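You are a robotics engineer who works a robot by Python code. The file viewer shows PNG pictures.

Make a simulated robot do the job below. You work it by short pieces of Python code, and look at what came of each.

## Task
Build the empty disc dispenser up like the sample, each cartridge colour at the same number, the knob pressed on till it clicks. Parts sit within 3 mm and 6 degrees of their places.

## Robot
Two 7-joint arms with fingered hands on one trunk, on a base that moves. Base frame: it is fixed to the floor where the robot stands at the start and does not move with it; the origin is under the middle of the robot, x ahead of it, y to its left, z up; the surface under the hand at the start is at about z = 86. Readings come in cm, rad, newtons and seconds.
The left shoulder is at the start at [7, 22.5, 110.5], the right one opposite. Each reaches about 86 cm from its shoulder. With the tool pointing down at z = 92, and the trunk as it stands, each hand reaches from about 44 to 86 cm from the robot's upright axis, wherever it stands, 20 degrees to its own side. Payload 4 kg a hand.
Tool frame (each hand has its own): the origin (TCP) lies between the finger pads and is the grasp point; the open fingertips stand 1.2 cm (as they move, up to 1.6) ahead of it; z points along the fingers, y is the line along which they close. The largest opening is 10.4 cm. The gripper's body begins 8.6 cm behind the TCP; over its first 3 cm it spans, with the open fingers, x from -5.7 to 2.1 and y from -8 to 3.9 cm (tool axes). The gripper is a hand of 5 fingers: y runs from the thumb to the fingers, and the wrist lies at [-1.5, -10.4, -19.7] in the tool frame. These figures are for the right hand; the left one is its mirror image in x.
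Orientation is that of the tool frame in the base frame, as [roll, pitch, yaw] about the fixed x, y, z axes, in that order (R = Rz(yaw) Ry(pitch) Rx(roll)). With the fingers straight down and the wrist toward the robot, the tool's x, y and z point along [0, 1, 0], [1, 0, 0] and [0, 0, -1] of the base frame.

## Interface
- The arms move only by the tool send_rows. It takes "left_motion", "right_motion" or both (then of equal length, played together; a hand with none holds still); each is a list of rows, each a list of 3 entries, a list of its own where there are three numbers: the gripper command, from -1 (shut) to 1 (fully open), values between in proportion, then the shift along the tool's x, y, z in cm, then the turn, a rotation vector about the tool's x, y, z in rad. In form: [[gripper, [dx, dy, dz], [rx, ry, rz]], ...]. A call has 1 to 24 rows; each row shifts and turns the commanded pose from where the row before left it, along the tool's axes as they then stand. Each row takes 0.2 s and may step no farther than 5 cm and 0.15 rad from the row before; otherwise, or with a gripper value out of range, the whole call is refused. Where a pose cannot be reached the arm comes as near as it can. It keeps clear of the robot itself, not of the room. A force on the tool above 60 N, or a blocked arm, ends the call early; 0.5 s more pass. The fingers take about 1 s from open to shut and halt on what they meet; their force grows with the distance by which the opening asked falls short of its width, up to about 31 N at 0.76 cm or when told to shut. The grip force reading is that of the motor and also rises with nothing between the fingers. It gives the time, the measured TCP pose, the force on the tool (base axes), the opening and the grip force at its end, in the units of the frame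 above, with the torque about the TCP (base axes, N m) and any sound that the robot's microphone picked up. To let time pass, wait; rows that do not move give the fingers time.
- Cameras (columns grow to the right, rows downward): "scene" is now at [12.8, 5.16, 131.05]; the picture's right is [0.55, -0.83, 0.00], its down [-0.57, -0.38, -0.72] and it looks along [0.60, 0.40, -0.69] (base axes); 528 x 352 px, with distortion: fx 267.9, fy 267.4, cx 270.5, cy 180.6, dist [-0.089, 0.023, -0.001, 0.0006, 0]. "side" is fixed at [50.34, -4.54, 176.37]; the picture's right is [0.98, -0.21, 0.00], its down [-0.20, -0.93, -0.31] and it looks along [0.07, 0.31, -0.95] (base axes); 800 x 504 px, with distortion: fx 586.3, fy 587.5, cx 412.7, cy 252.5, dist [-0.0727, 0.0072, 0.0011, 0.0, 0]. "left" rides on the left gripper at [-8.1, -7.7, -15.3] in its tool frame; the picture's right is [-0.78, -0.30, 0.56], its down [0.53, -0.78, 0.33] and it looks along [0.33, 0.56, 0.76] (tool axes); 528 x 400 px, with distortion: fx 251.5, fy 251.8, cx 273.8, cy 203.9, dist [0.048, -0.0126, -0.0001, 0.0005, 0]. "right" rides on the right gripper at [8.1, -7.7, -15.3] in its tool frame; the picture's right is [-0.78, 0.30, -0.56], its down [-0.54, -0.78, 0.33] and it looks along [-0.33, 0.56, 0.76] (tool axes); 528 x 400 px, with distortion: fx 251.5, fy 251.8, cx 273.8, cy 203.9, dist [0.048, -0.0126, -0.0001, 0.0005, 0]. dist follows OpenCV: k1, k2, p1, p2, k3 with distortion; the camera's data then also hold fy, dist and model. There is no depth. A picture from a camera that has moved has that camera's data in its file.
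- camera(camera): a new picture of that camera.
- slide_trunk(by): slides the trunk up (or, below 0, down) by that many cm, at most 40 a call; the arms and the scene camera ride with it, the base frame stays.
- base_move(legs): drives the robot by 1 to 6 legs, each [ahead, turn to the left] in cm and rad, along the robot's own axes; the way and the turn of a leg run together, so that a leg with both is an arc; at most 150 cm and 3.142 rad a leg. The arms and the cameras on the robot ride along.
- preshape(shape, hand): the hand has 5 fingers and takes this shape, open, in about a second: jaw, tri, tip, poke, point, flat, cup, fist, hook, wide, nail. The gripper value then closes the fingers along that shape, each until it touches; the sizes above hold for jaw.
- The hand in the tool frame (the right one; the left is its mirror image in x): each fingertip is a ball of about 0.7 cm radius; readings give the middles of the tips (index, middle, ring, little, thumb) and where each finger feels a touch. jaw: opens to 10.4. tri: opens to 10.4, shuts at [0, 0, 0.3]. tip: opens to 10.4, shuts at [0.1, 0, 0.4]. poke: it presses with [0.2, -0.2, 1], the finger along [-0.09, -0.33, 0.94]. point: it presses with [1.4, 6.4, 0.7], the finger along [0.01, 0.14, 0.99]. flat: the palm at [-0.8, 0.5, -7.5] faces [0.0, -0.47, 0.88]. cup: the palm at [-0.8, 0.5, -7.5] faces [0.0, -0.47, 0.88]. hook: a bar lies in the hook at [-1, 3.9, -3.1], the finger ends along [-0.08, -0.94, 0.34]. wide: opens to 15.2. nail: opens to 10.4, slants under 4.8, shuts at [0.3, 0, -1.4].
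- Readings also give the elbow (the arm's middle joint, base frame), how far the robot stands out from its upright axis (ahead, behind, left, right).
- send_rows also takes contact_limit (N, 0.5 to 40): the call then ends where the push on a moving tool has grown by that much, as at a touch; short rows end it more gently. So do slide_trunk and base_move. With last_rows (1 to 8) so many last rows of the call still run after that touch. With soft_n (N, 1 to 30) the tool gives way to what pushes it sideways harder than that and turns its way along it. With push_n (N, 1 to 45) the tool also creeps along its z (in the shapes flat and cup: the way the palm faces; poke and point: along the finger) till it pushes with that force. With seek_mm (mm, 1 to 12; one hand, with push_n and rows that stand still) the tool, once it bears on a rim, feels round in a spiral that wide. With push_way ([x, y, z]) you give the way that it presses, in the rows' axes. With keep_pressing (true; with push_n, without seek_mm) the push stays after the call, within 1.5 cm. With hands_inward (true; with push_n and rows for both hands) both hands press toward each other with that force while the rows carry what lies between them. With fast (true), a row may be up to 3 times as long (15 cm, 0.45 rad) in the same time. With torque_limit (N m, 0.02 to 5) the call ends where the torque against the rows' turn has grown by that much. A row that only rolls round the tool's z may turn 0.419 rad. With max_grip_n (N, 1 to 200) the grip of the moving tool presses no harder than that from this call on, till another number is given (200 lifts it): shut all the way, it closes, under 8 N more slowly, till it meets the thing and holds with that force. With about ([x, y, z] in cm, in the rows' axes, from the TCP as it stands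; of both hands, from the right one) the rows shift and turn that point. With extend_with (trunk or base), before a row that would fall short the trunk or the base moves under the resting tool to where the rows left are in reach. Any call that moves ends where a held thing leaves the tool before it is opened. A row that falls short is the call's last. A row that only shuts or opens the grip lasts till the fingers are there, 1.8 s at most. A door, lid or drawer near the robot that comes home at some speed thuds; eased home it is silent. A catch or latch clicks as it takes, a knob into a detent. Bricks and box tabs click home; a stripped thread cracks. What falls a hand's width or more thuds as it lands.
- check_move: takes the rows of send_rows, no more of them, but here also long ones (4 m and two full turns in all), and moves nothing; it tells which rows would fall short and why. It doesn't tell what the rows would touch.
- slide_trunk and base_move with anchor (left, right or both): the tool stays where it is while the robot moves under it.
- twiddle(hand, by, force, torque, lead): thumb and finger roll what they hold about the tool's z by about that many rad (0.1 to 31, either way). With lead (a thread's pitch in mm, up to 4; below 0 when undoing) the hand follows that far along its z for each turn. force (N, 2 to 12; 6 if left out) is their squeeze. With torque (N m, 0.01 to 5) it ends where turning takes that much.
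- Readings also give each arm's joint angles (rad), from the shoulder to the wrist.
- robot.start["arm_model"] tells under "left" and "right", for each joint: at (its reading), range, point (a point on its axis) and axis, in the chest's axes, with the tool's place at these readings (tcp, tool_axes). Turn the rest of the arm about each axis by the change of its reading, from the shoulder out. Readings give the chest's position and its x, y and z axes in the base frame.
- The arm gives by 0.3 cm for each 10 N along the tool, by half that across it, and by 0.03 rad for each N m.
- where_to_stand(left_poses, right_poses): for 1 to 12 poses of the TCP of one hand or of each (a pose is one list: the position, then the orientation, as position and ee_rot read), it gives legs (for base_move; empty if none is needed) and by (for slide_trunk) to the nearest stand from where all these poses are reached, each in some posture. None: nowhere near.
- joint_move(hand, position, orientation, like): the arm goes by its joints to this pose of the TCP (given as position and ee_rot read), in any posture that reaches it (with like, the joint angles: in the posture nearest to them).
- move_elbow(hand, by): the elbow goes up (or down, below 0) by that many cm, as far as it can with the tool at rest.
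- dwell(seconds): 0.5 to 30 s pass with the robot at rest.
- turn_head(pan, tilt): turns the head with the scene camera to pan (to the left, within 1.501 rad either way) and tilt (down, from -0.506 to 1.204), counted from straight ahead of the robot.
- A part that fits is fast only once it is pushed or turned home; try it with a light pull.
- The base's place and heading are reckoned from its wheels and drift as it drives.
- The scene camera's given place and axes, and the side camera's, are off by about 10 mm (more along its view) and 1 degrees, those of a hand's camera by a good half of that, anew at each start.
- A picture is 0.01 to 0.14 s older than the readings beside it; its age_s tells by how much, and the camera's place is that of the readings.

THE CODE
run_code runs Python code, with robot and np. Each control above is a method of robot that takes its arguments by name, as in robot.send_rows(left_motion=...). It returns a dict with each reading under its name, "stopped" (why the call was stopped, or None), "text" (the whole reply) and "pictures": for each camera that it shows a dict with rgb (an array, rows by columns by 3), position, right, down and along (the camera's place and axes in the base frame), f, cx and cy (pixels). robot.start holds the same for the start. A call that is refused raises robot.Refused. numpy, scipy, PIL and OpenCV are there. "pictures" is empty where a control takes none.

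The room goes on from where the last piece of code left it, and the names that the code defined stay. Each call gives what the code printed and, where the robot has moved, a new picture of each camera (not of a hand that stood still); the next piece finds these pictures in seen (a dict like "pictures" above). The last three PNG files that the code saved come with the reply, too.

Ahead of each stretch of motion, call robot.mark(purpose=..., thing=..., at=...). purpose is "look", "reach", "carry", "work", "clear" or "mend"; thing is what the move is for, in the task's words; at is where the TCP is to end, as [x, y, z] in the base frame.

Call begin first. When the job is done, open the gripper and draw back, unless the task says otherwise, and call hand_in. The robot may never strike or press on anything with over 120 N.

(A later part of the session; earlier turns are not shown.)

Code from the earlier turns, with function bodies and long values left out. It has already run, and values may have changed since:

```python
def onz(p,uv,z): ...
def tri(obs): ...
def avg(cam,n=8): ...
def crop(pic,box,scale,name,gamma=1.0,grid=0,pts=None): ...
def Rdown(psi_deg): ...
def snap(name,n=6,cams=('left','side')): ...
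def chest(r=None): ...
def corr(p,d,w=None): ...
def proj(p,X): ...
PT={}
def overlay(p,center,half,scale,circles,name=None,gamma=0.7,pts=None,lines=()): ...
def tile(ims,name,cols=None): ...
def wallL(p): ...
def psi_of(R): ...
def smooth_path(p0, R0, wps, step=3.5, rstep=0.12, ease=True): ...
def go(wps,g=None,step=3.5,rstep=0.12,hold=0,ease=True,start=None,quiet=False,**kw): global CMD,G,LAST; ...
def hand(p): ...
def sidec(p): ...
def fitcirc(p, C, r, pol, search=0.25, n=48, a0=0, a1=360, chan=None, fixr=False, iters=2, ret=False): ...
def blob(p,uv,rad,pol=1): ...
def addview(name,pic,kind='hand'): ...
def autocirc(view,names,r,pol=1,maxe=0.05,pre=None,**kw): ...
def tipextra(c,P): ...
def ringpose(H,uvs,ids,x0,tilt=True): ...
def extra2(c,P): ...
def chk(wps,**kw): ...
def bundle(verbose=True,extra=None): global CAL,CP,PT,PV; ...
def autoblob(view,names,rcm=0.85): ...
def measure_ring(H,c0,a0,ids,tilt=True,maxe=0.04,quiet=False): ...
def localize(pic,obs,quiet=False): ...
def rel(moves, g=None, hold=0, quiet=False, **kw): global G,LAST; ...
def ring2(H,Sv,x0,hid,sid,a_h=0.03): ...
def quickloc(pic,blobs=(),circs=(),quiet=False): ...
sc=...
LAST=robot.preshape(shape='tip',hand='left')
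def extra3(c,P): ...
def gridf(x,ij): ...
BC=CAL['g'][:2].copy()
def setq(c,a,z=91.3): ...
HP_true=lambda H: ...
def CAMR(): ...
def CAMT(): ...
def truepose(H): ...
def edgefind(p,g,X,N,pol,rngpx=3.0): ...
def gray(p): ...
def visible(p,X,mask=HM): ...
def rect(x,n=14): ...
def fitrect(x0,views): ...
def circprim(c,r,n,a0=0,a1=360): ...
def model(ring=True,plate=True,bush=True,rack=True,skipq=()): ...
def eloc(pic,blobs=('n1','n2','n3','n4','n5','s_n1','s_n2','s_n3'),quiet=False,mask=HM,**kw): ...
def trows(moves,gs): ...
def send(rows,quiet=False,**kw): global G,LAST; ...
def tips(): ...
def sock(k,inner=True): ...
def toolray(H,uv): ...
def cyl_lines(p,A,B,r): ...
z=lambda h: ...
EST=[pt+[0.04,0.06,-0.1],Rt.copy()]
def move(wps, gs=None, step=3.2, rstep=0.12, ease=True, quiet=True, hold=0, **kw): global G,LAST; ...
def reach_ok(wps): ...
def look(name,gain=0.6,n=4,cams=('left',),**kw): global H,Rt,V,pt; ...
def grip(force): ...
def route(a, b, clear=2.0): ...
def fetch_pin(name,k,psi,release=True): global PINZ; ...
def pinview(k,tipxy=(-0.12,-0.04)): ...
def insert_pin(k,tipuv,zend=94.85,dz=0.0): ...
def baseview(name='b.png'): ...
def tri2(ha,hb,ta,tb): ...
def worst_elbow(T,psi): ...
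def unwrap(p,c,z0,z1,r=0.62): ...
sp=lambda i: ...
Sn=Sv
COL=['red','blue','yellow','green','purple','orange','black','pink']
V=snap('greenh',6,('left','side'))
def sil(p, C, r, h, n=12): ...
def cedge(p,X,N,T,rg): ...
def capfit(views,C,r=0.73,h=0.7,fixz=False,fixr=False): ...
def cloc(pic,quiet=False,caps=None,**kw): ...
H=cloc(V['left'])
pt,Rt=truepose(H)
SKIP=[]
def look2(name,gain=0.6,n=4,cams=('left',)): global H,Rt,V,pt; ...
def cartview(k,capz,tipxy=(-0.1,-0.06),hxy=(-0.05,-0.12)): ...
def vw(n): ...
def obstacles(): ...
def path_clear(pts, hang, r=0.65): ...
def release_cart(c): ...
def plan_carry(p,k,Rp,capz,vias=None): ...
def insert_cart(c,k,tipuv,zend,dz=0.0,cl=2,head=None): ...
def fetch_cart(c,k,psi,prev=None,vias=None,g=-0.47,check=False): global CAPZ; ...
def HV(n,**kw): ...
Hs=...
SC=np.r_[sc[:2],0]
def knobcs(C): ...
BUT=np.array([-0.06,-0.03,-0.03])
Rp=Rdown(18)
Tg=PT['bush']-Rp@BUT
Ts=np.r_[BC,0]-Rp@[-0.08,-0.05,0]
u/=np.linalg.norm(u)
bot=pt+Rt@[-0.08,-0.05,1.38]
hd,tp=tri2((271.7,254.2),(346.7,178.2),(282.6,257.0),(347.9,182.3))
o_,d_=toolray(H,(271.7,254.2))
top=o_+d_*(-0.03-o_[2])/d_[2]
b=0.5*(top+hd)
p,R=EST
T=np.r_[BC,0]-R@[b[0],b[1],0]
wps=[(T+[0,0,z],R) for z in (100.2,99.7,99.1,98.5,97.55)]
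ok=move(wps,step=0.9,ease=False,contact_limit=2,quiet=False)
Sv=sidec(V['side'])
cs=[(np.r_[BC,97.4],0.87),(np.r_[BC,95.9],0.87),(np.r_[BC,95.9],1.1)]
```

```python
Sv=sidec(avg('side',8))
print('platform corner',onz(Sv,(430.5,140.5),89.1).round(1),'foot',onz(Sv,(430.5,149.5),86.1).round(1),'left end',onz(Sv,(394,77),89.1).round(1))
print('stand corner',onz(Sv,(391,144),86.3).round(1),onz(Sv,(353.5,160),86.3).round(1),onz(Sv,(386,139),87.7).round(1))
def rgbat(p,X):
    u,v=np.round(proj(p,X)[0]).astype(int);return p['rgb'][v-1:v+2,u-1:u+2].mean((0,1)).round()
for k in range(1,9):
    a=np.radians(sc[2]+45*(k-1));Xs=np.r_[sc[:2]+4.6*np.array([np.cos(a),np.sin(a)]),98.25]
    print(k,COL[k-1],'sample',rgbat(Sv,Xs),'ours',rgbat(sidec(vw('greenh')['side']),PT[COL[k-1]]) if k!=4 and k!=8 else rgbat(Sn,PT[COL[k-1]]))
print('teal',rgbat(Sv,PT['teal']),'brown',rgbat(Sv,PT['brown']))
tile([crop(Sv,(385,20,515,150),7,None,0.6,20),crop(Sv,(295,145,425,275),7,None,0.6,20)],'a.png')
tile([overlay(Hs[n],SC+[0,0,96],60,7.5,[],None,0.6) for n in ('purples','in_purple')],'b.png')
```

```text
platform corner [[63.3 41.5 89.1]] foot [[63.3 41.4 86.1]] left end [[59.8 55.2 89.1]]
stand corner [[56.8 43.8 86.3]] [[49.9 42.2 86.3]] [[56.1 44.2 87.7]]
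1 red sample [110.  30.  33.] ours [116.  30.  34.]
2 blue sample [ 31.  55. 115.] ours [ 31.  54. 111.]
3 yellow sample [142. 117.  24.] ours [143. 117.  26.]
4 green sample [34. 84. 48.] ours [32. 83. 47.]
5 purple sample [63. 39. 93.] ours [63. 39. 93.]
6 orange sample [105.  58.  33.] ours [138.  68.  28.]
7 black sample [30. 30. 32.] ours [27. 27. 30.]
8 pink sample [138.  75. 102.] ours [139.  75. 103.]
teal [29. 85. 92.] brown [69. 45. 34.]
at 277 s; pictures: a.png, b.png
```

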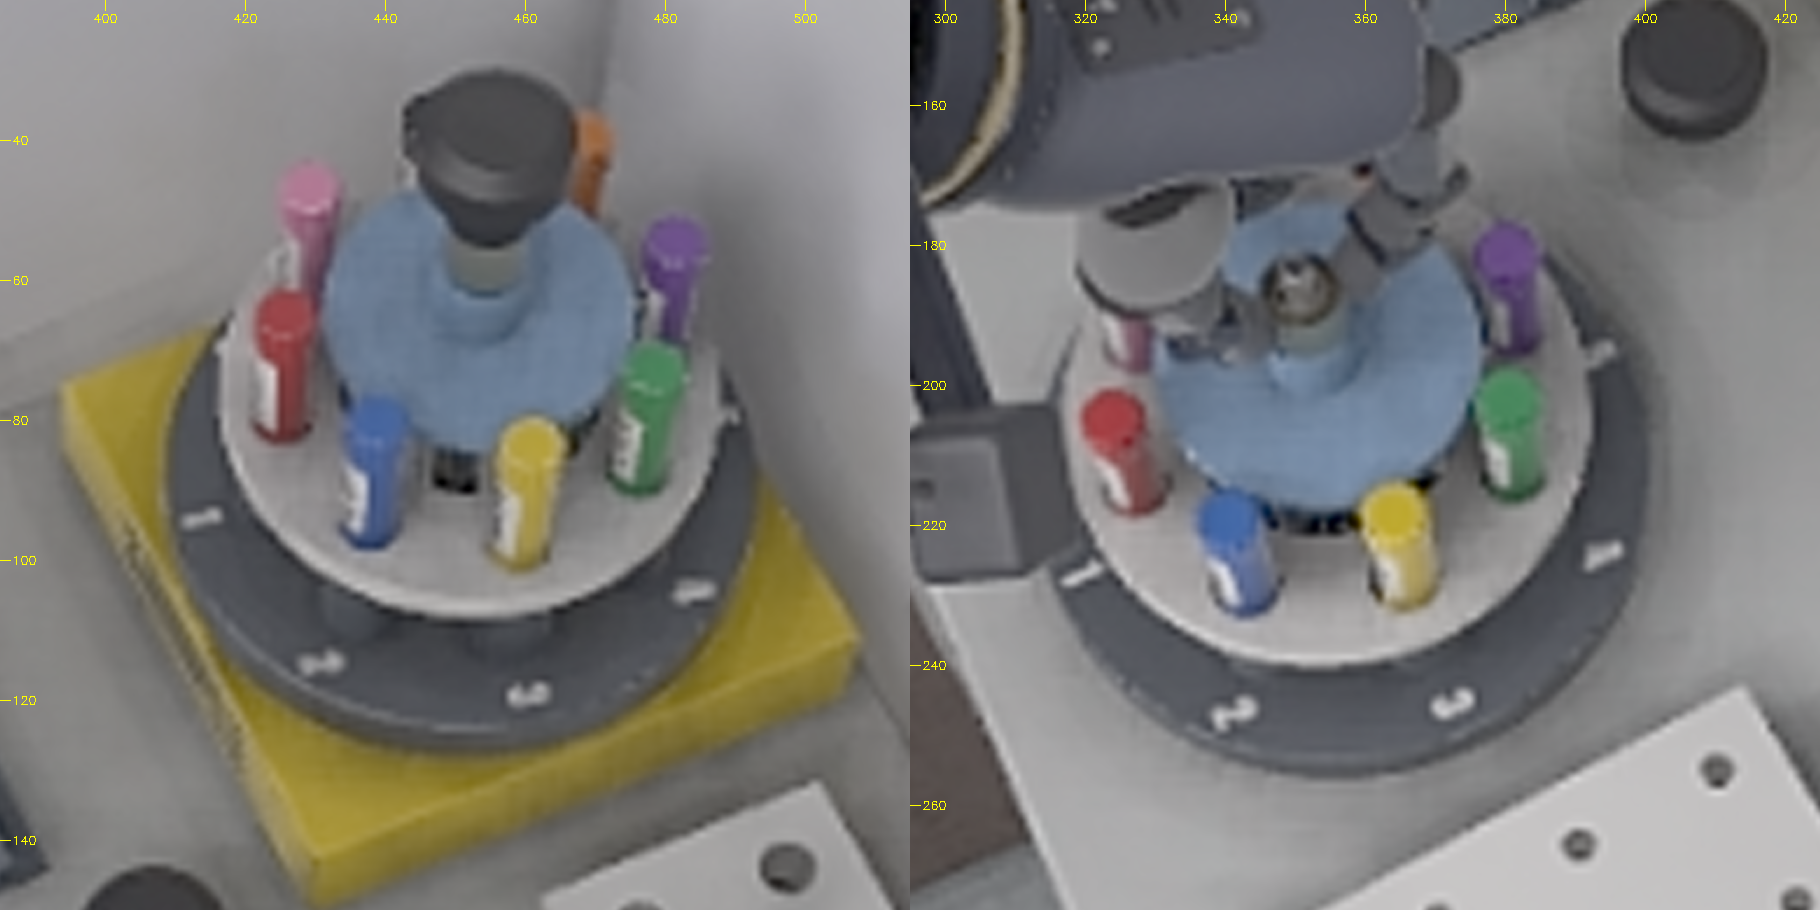

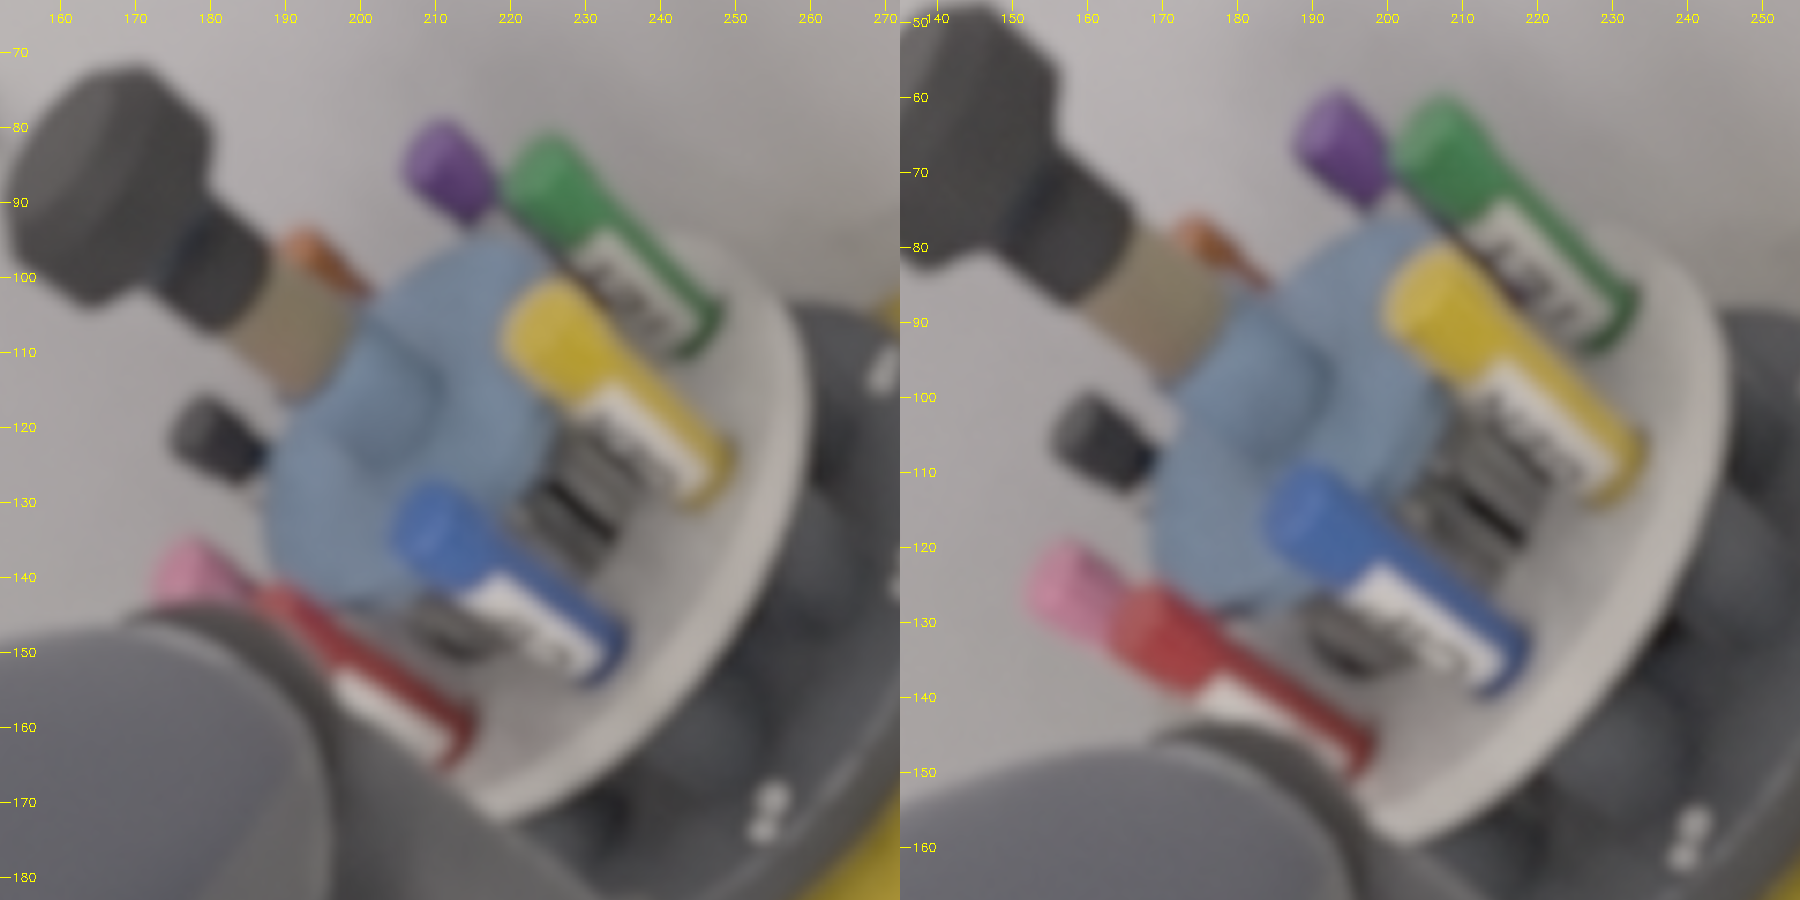

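```python
p,R=EST;robot.mark(purpose='clear',thing='brass bush',at=[p[0],p[1],100.3])
send([[-0.56,[0,0,0],[0,0,0]],[-0.48,[0,0,0],[0,0,0]]],quiet=True)
ok=move([(p+[0,0,1.2],R),(np.r_[p[:2],100.2],R)],ease=False)
KT=np.array([-0.03,-0.03,-0.47]);Rp=Rdown(4);Tg=PT['knob']-Rp@KT
robot.mark(purpose='reach',thing='knob',at=Tg.tolist())
wps=[(np.r_[54,36.3,100.2],Rdown(10)),(np.r_[Tg[:2]+[-0.8,-0.6],97.5],Rdown(5)),(Tg+[0,0,5],Rp),(Tg+[0,0,2.2],Rp),(Tg+[0,0,0.1],Rp)]
if ok and reach_ok(wps):ok=move(wps,[-0.25,-0.04,None,None,None],quiet=False)
look('knobg',0.5,6,('left','side'),skipq=SKIP,plate=False,bush=False);print('knob in tool',(Rt.T@(PT['knob']-pt)).round(2),LAST['left_fingertips'])
def knobcs(C,ax=np.array([0,0,1.])): return [(C,1.35),(C-0.35*ax,1.7),(C-1.3*ax,1.7),(C-3.05*ax,0.88)]
Sv=sidec(V['side'])
tile([overlay(H,(283,255),55,8,knobcs(PT['knob']),None,0.45),overlay(Sv,np.r_[BC,95],40,11,[(np.r_[BC,97.4],0.87),(np.r_[BC,95.9],1.1),(np.r_[BC,94.1],3.6)],None,0.6)],'a.png')
```

```text
t 282.1 stopped None pos [58.85, 40.15, 88.99] rot [3.135, 0.003, 1.643] F [-0.3, 0.2, 0.3] T [0.01, -0.02, -0.03] open 4.85 grip 0.2
  q [1.021, 1.401, -1.702, 1.206, 1.899, -0.265, -0.195] elbow [24.07, 35.58, 127.28] wall 13.3 chest [4.73, -17.32, 131.35]
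eloc d [ 0.05  -0.015 -0.002 -0.     0.001  0.   ] edges 47 / 65 blobs {}
knobg true [58.82 39.99 88.99] true-est [-0.07 -0.18  0.11] [-0.09 -0.27  0.17] q [1.021, 1.401, -1.702, 1.206, 1.899, -0.265, -0.195] wall 13.3
knob in tool [ 0.14  0.06 -0.26] [[-0.08, 3.2, 0.43], [0.71, -0.4, -4.72], [2.41, -0.71, -5.55], [3.76, -0.77, -6.24], [-0.03, -3.31, 0.31]]
at 282 s; pictures: scene, left, side, a.png
```

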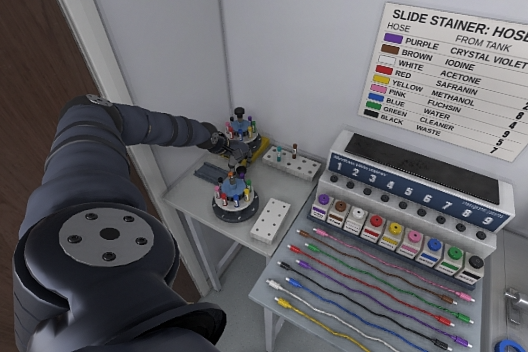

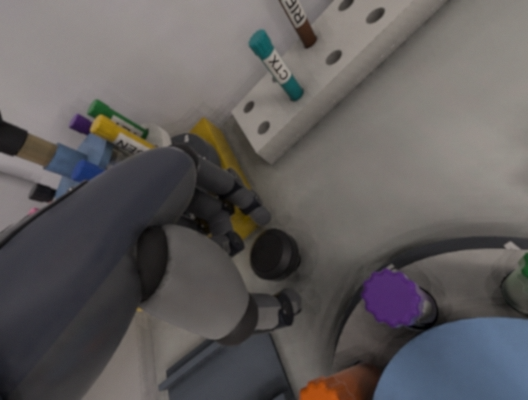

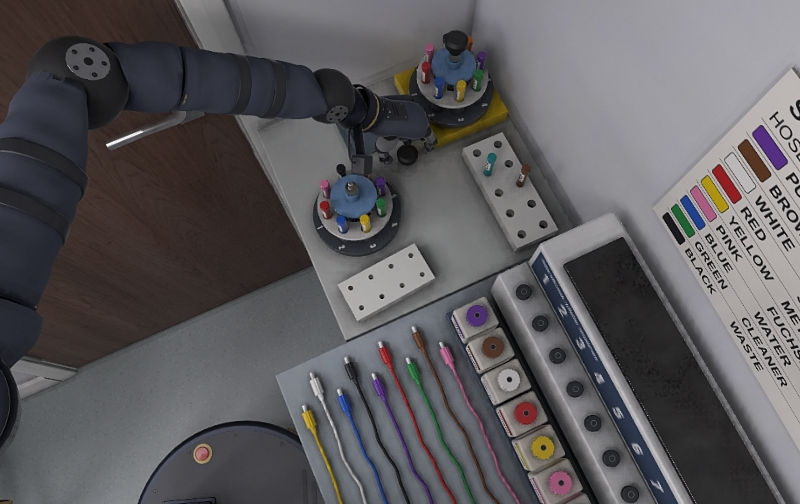

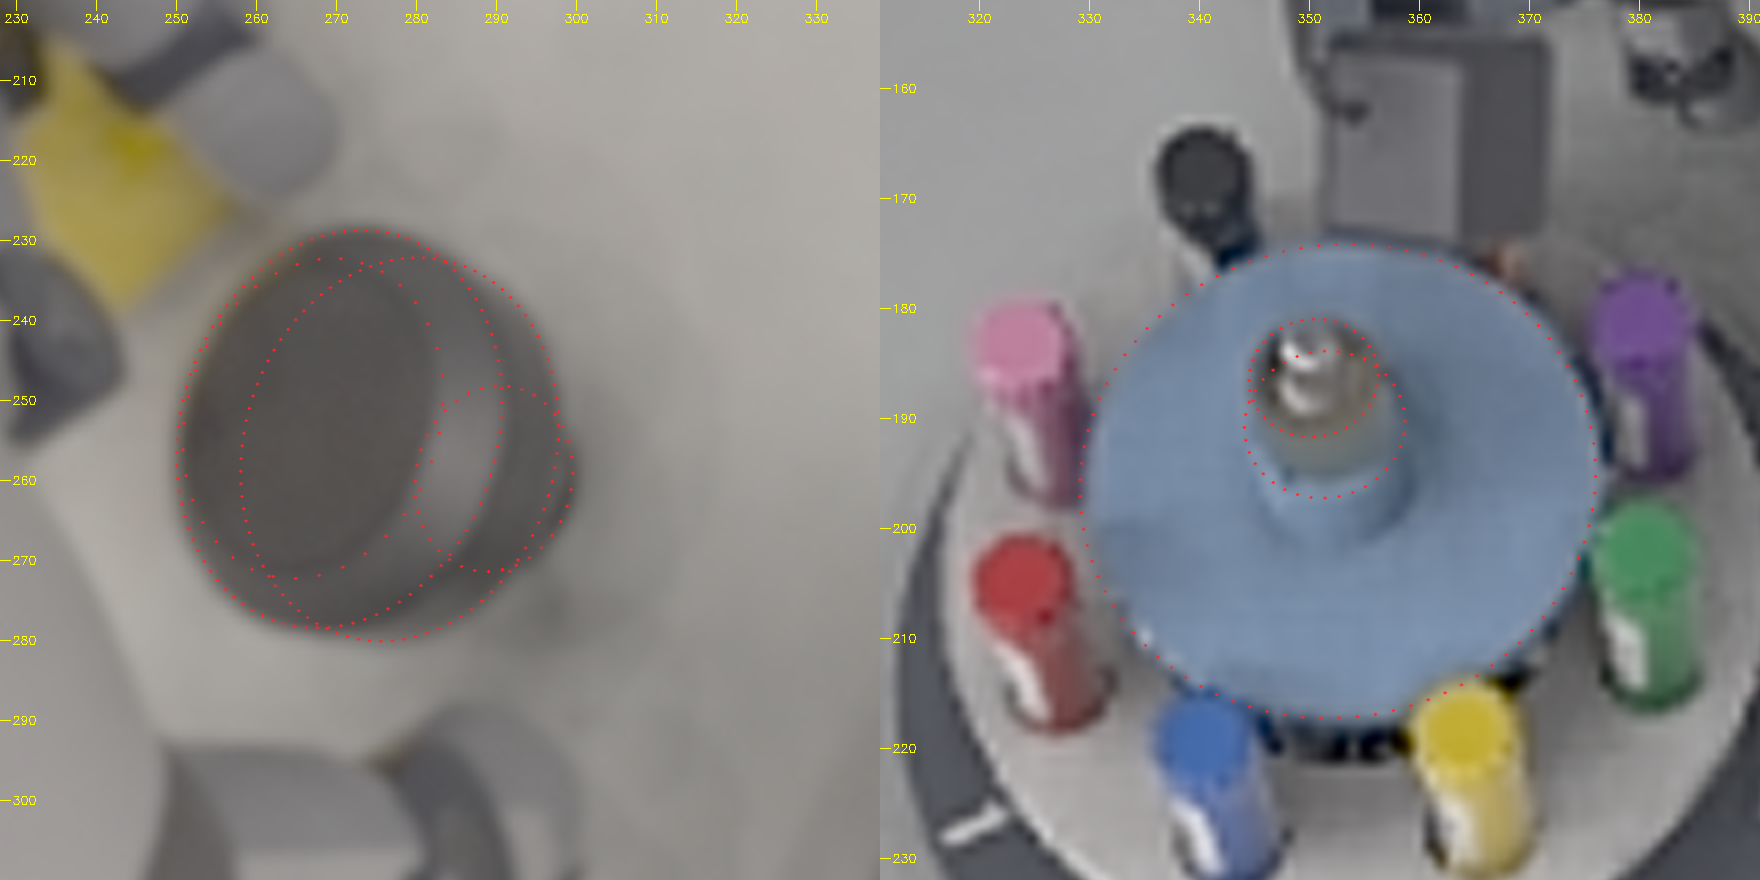

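```python
p,R=EST
move([(p+Rt@[0.16,0.07,0.1],R)],[-0.14],ease=False)
ok=grip(7)
p,R=EST;Rp=Rdown(10);Ts=np.r_[BC,0]-Rp@[-0.03,-0.02,0];u=Ts[:2]-p[:2];u/=np.linalg.norm(u)
robot.mark(purpose='carry',thing='knob onto the post',at=[Ts[0],Ts[1],101])
wps=[(p+[0,0,1],R),(p+[0,0,3.5],R),(np.r_[p[:2]+0.5*u,97.5],Rp),(np.r_[p[:2]+2.5*u,101.0],Rp),(np.r_[p[:2]+6*u,102.7],Rp),(np.r_[Ts[:2]-1.2*u,102.7],Rp),(Ts+[0,0,101.85],Rp)]
if ok and reach_ok(wps):ok=move(wps,quiet=False,max_grip_n=22)
look('knobs',0.6,6,('left','side'),skipq=SKIP,plate=False,bush=False);print(LAST.get('left_touch'),'stud in tool',(Rt.T@(np.r_[BC,98.45]-pt)).round(2))
Kc=pt+Rt@[-0.03,-0.02,-0.37];Sv=sidec(V['side']);cs=knobcs(Kc)+[(np.r_[BC,97.4],0.87)]
tile([overlay(H,(285,257),45,10,cs,None,0.45),overlay(Sv,np.r_[BC,100],25,18,cs,None,0.45)],'a.png')
```

```text
grip 2.96 6.9 [[-0.04, 1.68, 0.41], None, None, None, [-0.01, -1.89, 0.26]] [-0.09, -0.15, 0.05]
t 286.8 stopped None pos [48.72, 32.48, 101.89] rot [3.14, 0.0, 1.743] F [0.3, 0.4, 0.2] T [0.03, -0.04, -0.02] open 2.59 grip 22.0
  q [1.363, 1.892, -1.731, 2.004, 1.07, -0.651, 0.663] elbow [9.39, 36.81, 132.41] wall 8.8 chest [4.7, -17.11, 130.99]
eloc d [ 0.019 -0.058 -0.101  0.    -0.    -0.001] edges 137 / 144 blobs {'n1': 0.7, 'n2': 0.5, 'n3': 0.0}
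knobs true [ 48.71  32.37 101.91] true-est [-0.02  0.22  0.06] [-0.02 -0.14 -0.12] q [1.363, 1.892, -1.731, 2.004, 1.07, -0.651, 0.663] wall 8.8
[[-0.06, 1.74, 0.43], None, None, None, [-0.01, -1.78, 0.25]] stud in tool [-0.25 -0.05  3.46]
at 287 s; pictures: scene, left, side, a.png
```

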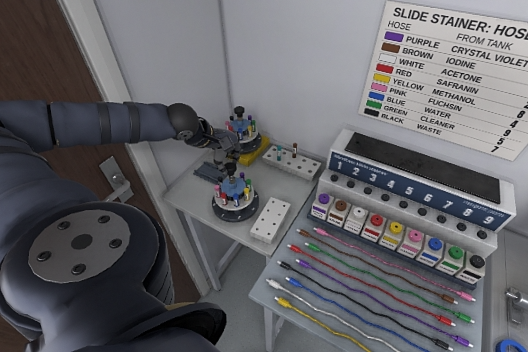

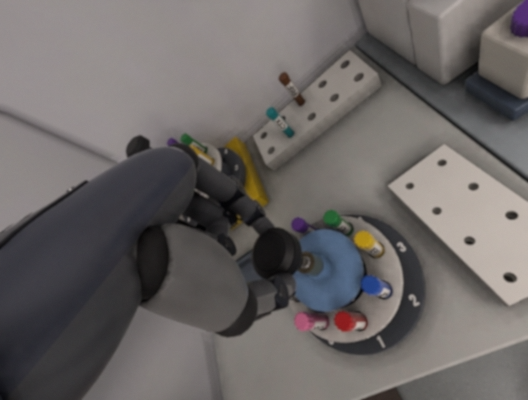

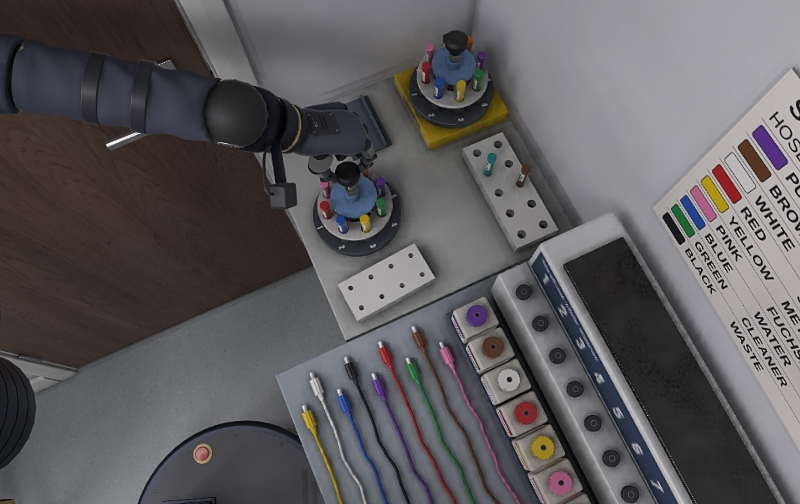

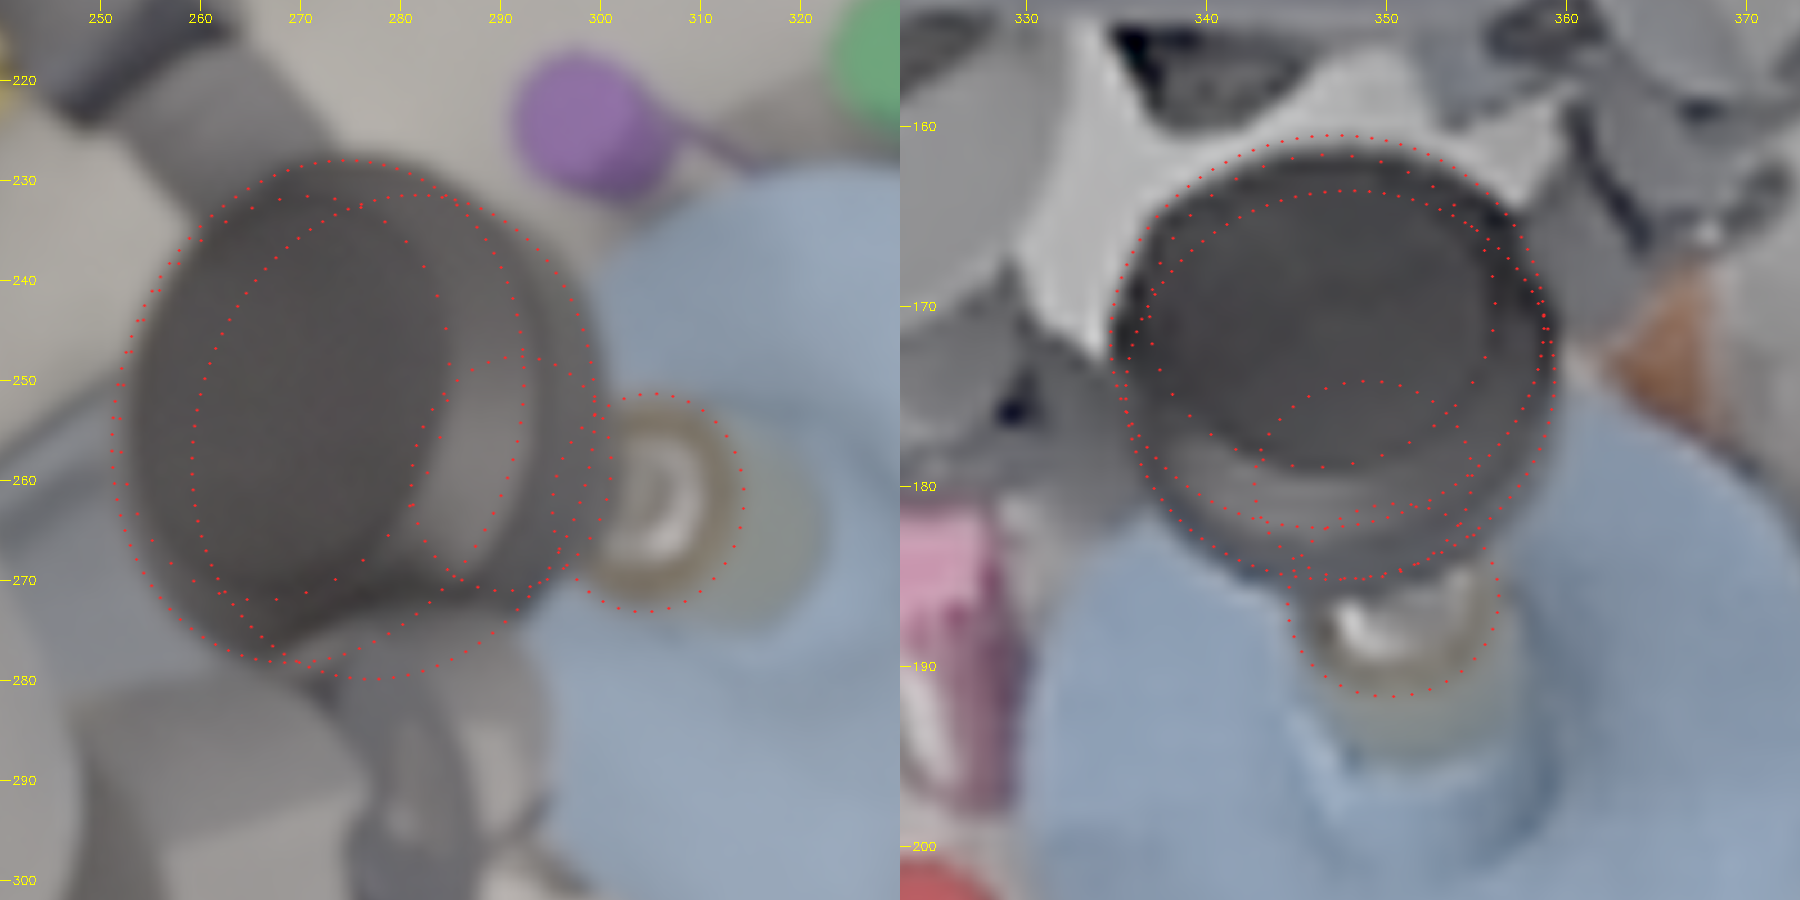

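```python
Kb=Kc-[0,0,0.8]
X,e=tri([(H,proj(H,Kb)[0]+[1.4,-0.2]),(Sv,proj(Sv,Kb)[0]+[0.2,0.8])]);print('band centre in tool',(Rt.T@(X-pt)).round(2),e,'world off',(X[:2]-BC).round(2))
for dz in (-0.1,0,0.1):
    Xh=onz(H,proj(H,Kb)[0]+[1.4,-0.2],Kb[2]+dz)[0];Xs=onz(Sv,proj(Sv,Kb)[0]+[0.2,0.8],Kb[2]+dz)[0];print(dz,(Rt.T@(Xh-pt)).round(2),(Rt.T@(Xs-pt)).round(2))
Kc=X+[0,0,0.8];cs=knobcs(Kc)[1:]
tile([overlay(H,(285,257),36,12.5,cs,None,0.4),overlay(Sv,np.r_[BC,100],20,22.5,cs,None,0.4)],'a.png')
Sc=corr(avg('scene',10),CAL['scene']);overlay(Sc,np.r_[BC,98.5],22,20,cs+[(np.r_[BC,97.4],0.87)],'b.png',0.6);
```

```text
band centre in tool [-0.12 -0.03  0.49] [0.01, 0.01] world off [-0.01  0.14]
-0.1 [-0.09 -0.01  0.53] [-0.11 -0.03  0.53]
0 [-0.14 -0.06  0.43] [-0.16 -0.04  0.43]
0.1 [-0.19 -0.11  0.33] [-0.21 -0.05  0.33]
at 287 s; pictures: a.png, b.png
```

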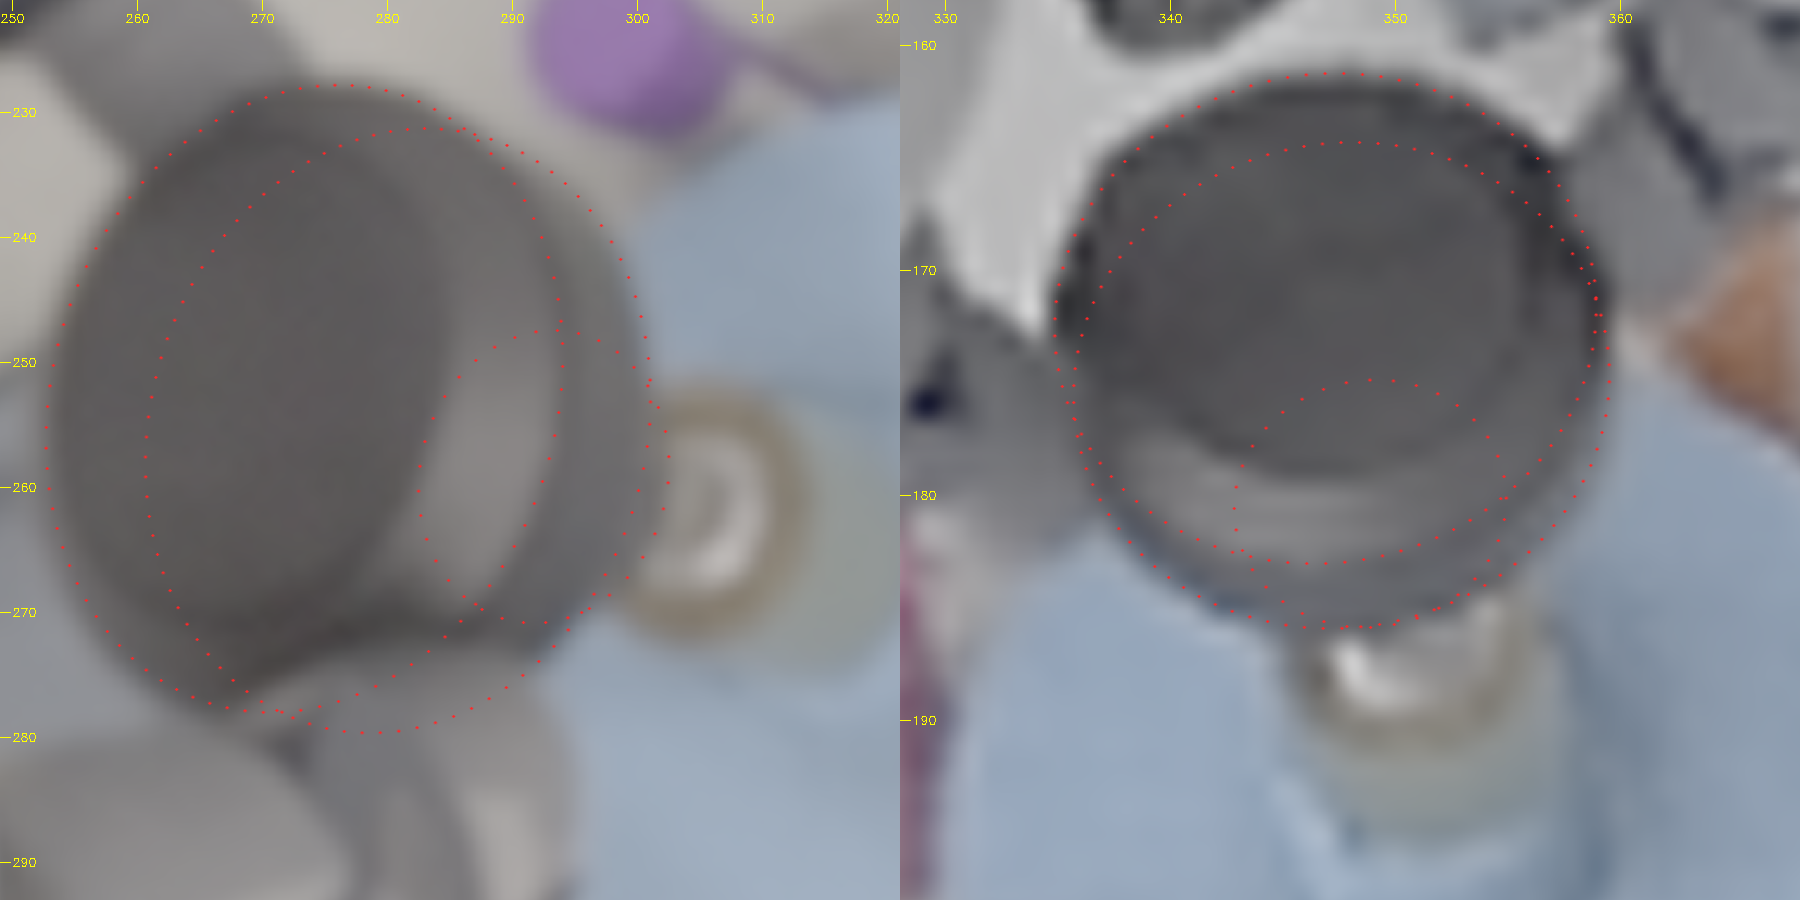

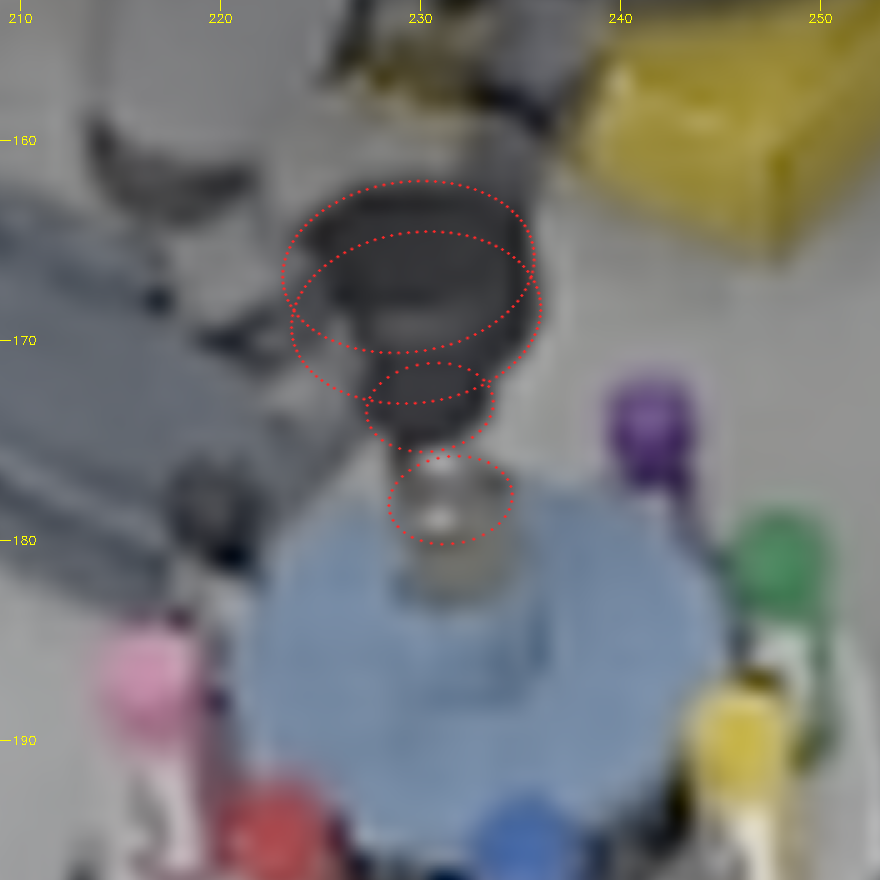

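```python
p,R=EST;T=np.r_[BC,0]-R@[-0.10,-0.03,0];T[2]=0;print('shift',(T-p)[:2].round(2))
robot.mark(purpose='work',thing='knob onto the post',at=[T[0],T[1],100.1])
wps=[(T+[0,0,z],R) for z in (101.45,101.1,100.8,100.55,100.3,100.1)]
ok=move(wps,step=0.9,ease=False,contact_limit=3,quiet=False)
print([l for l in LAST['text'].split('\n') if 'ound' in l or 'click' in l or 'stop' in l])
look('knobin',1.0,6,('left','side'),skipq=SKIP,plate=False,bush=False);print(LAST.get('left_touch'),'stud in tool',(Rt.T@(np.r_[BC,98.45]-pt)).round(2))
Kc=pt+Rt@[-0.11,-0.03,-0.31];Sv=sidec(V['side']);cs=knobcs(Kc)[1:]+[(np.r_[BC,97.4],0.87)]
tile([overlay(H,(285,257),36,12.5,cs,None,0.4),overlay(Sv,np.r_[BC,99],20,22.5,cs,None,0.4)],'a.png')
```

```text
shift [ 0.01 -0.06]
!! stopped stopped in row 6 (left hand): the force on the tool changed by as much as was asked; the commanded pose now lies on the row's line, as far along as the tool got dev [0.12 0.03 0.15]
t 288.6 stopped stopped in row 6 (left hand): the force on the tool changed by as much as was asked; the commanded pose now lies on the row's line, as far along as the tool got pos [48.84, 32.24, 100.25] rot [-3.141, 0.002, 1.742] F [-0.4, -0.9, 0.9] T [-0.02, 0.02, 0.0] open 2.61 grip 22.0
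  q [1.349, 1.868, -1.77, 1.986, 1.019, -0.613, 0.712] elbow [10.04, 37.02, 132.38] wall 8.7 chest [4.68, -17.25, 131.03]
['stops so far: 1', "stopped in row 6 (left hand): the force on the tool changed by as much as was asked; the commanded pose now lies on the row's line, as far along as the tool got"]
eloc d [ 0.014 -0.027 -0.    -0.    -0.    -0.   ] edges 138 / 144 blobs {'n1': 0.6, 'n2': 0.4, 'n3': 0.1}
knobin true [ 48.79  32.16 100.38] true-est [-0.05 -0.08  0.13] [ 0.11 -0.02  0.01] q [1.349, 1.868, -1.77, 1.986, 1.019, -0.613, 0.712] wall 8.7
[[0.03, 1.72, 0.31], None, None, None, [0.11, -1.82, 0.37]] stud in tool [-0.04 -0.08  1.93]
at 289 s; pictures: scene, left, side, a.png
```

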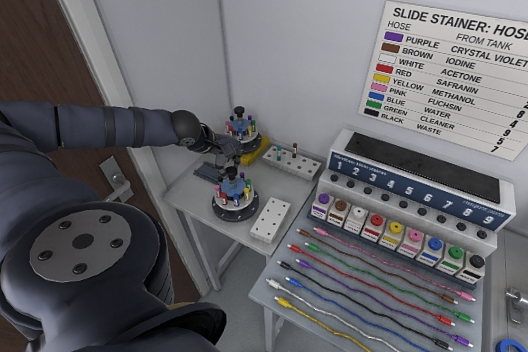

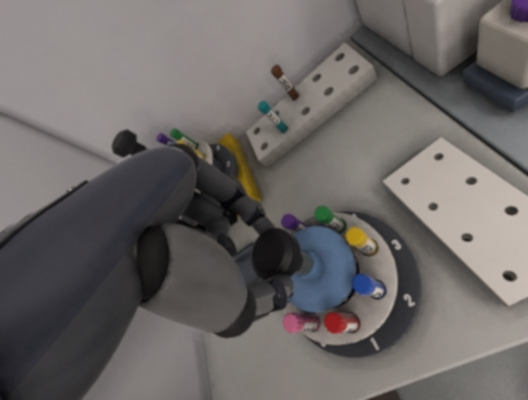

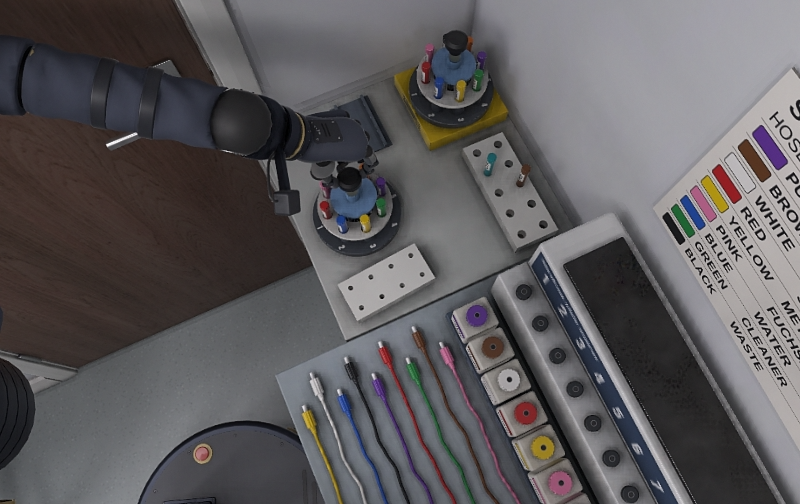

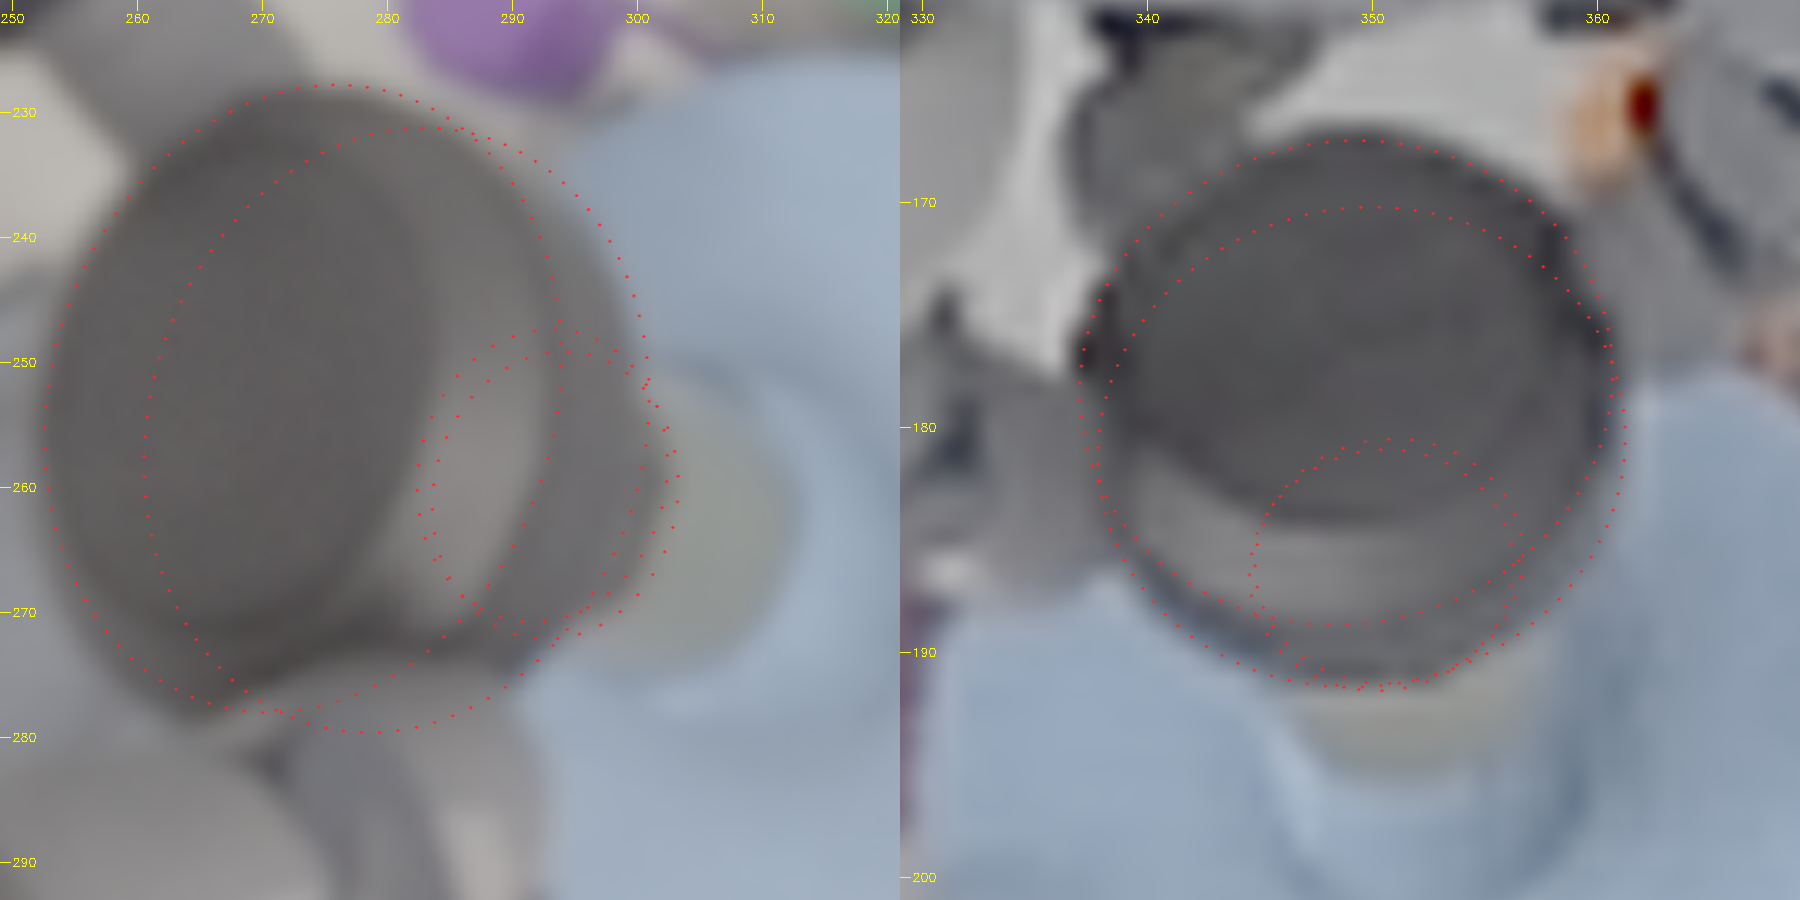

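```python
robot.mark(purpose='work',thing='press the knob on till it clicks',at=[T[0],T[1],100.1])
send([[-1,[0,0,0],[0,0,0]]]*7,push_n=18,max_grip_n=30)
print(LAST['text'][:1500])
print([l for l in LAST['text'].split('\n') if 'ound' in l or 'click' in l or 'stop' in l])
V=snap('knobpress',6,('left','side'));H=eloc(V['left'],skipq=SKIP,plate=False,bush=False);pt,Rt=truepose(H);print(pt.round(2))
Kc=np.r_[BC,100.45];Sv=sidec(V['side']);cs=knobcs(Kc)[1:]+[(np.r_[BC,97.4],0.87)]
tile([overlay(H,(285,257),36,12.5,cs,None,0.4),overlay(Sv,np.r_[BC,99],20,22.5,cs,None,0.4)],'a.png')
```

```text
t 290.1 stopped None pos [48.77, 32.24, 100.14] rot [3.133, 0.0, 1.746] F [-2.2, 0.3, 16.5] T [-0.01, 0.11, 0.06] open 2.61 grip 29.8
  q [1.344, 1.861, -1.78, 1.977, 0.998, -0.595, 0.731] elbow [10.48, 37.27, 132.18] wall 8.6 chest [4.44, -17.44, 131.05]
time_s: 290.1
left_position: [48.77, 32.24, 100.14]
left_ee_rot: [3.133, 0.0, 1.746]
left_wrist_force: [-2.2, 0.3, 16.5]
left_mean force: [-1.9, -0.35, 13.67]
left_wrist_torque: [-0.01, 0.11, 0.06]
left_opening: 2.61
left_finger_force: 29.8
left_shape: tip
left_fingertips: [[-0.1, 2.1, 0.43], [0.79, -0.2, -5.95], [2.51, -0.5, -6.52], [3.69, -0.5, -7.03], [0.14, -2.21, 0.34]]
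left_touch: [[-0.09, 1.77, 0.34], -, -, -, [0.15, -1.81, 0.35]]
left_joint angles: [1.344, 1.861, -1.78, 1.977, 0.998, -0.595, 0.731]
left_elbow: [10.48, 37.27, 132.18]
right_position: [41.47, -20.85, 139.05]
right_ee_rot: [3.14, -0.005, 1.458]
right_wrist_force: [-0.2, 0.6, -0.4]
right_mean force: [0.17, 0.08, 0.27]
right_wrist_torque: [-0.03, 0.03, -0.04]
right_opening: 10.36
right_finger_force: 0.1
right_shape: jaw
right_fingertips: [[0.63, 5.86, 0.32], [-1.17, 5.86, 0.37], [-2.82, 5.86, -0.01], [-4.22, 5.68, -1.9], [0.01, -5.9, 0.2]]
right_joint angles: [2.182, 0.283, -1.208, 1.902, 1.658, -1.915, 1.628]
right_elbow: [34.02, -50.64, 150.2]
left joints allow a turn about the tool's z of: [0.175, -2.443]
trunk travel left (down, up): [-80.6, 13.4]
robot x, y, heading: [4.74, -17.53, -0.113]
stands out: [44.6, 27.0, 60.9, 36.7]
chest position: [4.44, -17.44, 131.05]
chest axes: [[0.9935, -0.114, 0.0017], [0.114, 0.9935, 0.0018], [-0.0019, -0.0016, 1.0]]
head pan, tilt: [0.852, 0.798]
heard: snap
stops so far: 1
['stops so far: 1']
eloc d [ 0.05  -0.06  -0.031  0.001  0.    -0.001] edges 137 / 144 blobs {'n1': 0.4, 'n2': 0.3, 'n3': 0.0}
[ 48.78  32.15 100.16]
at 290 s; pictures: scene, side, a.png
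```

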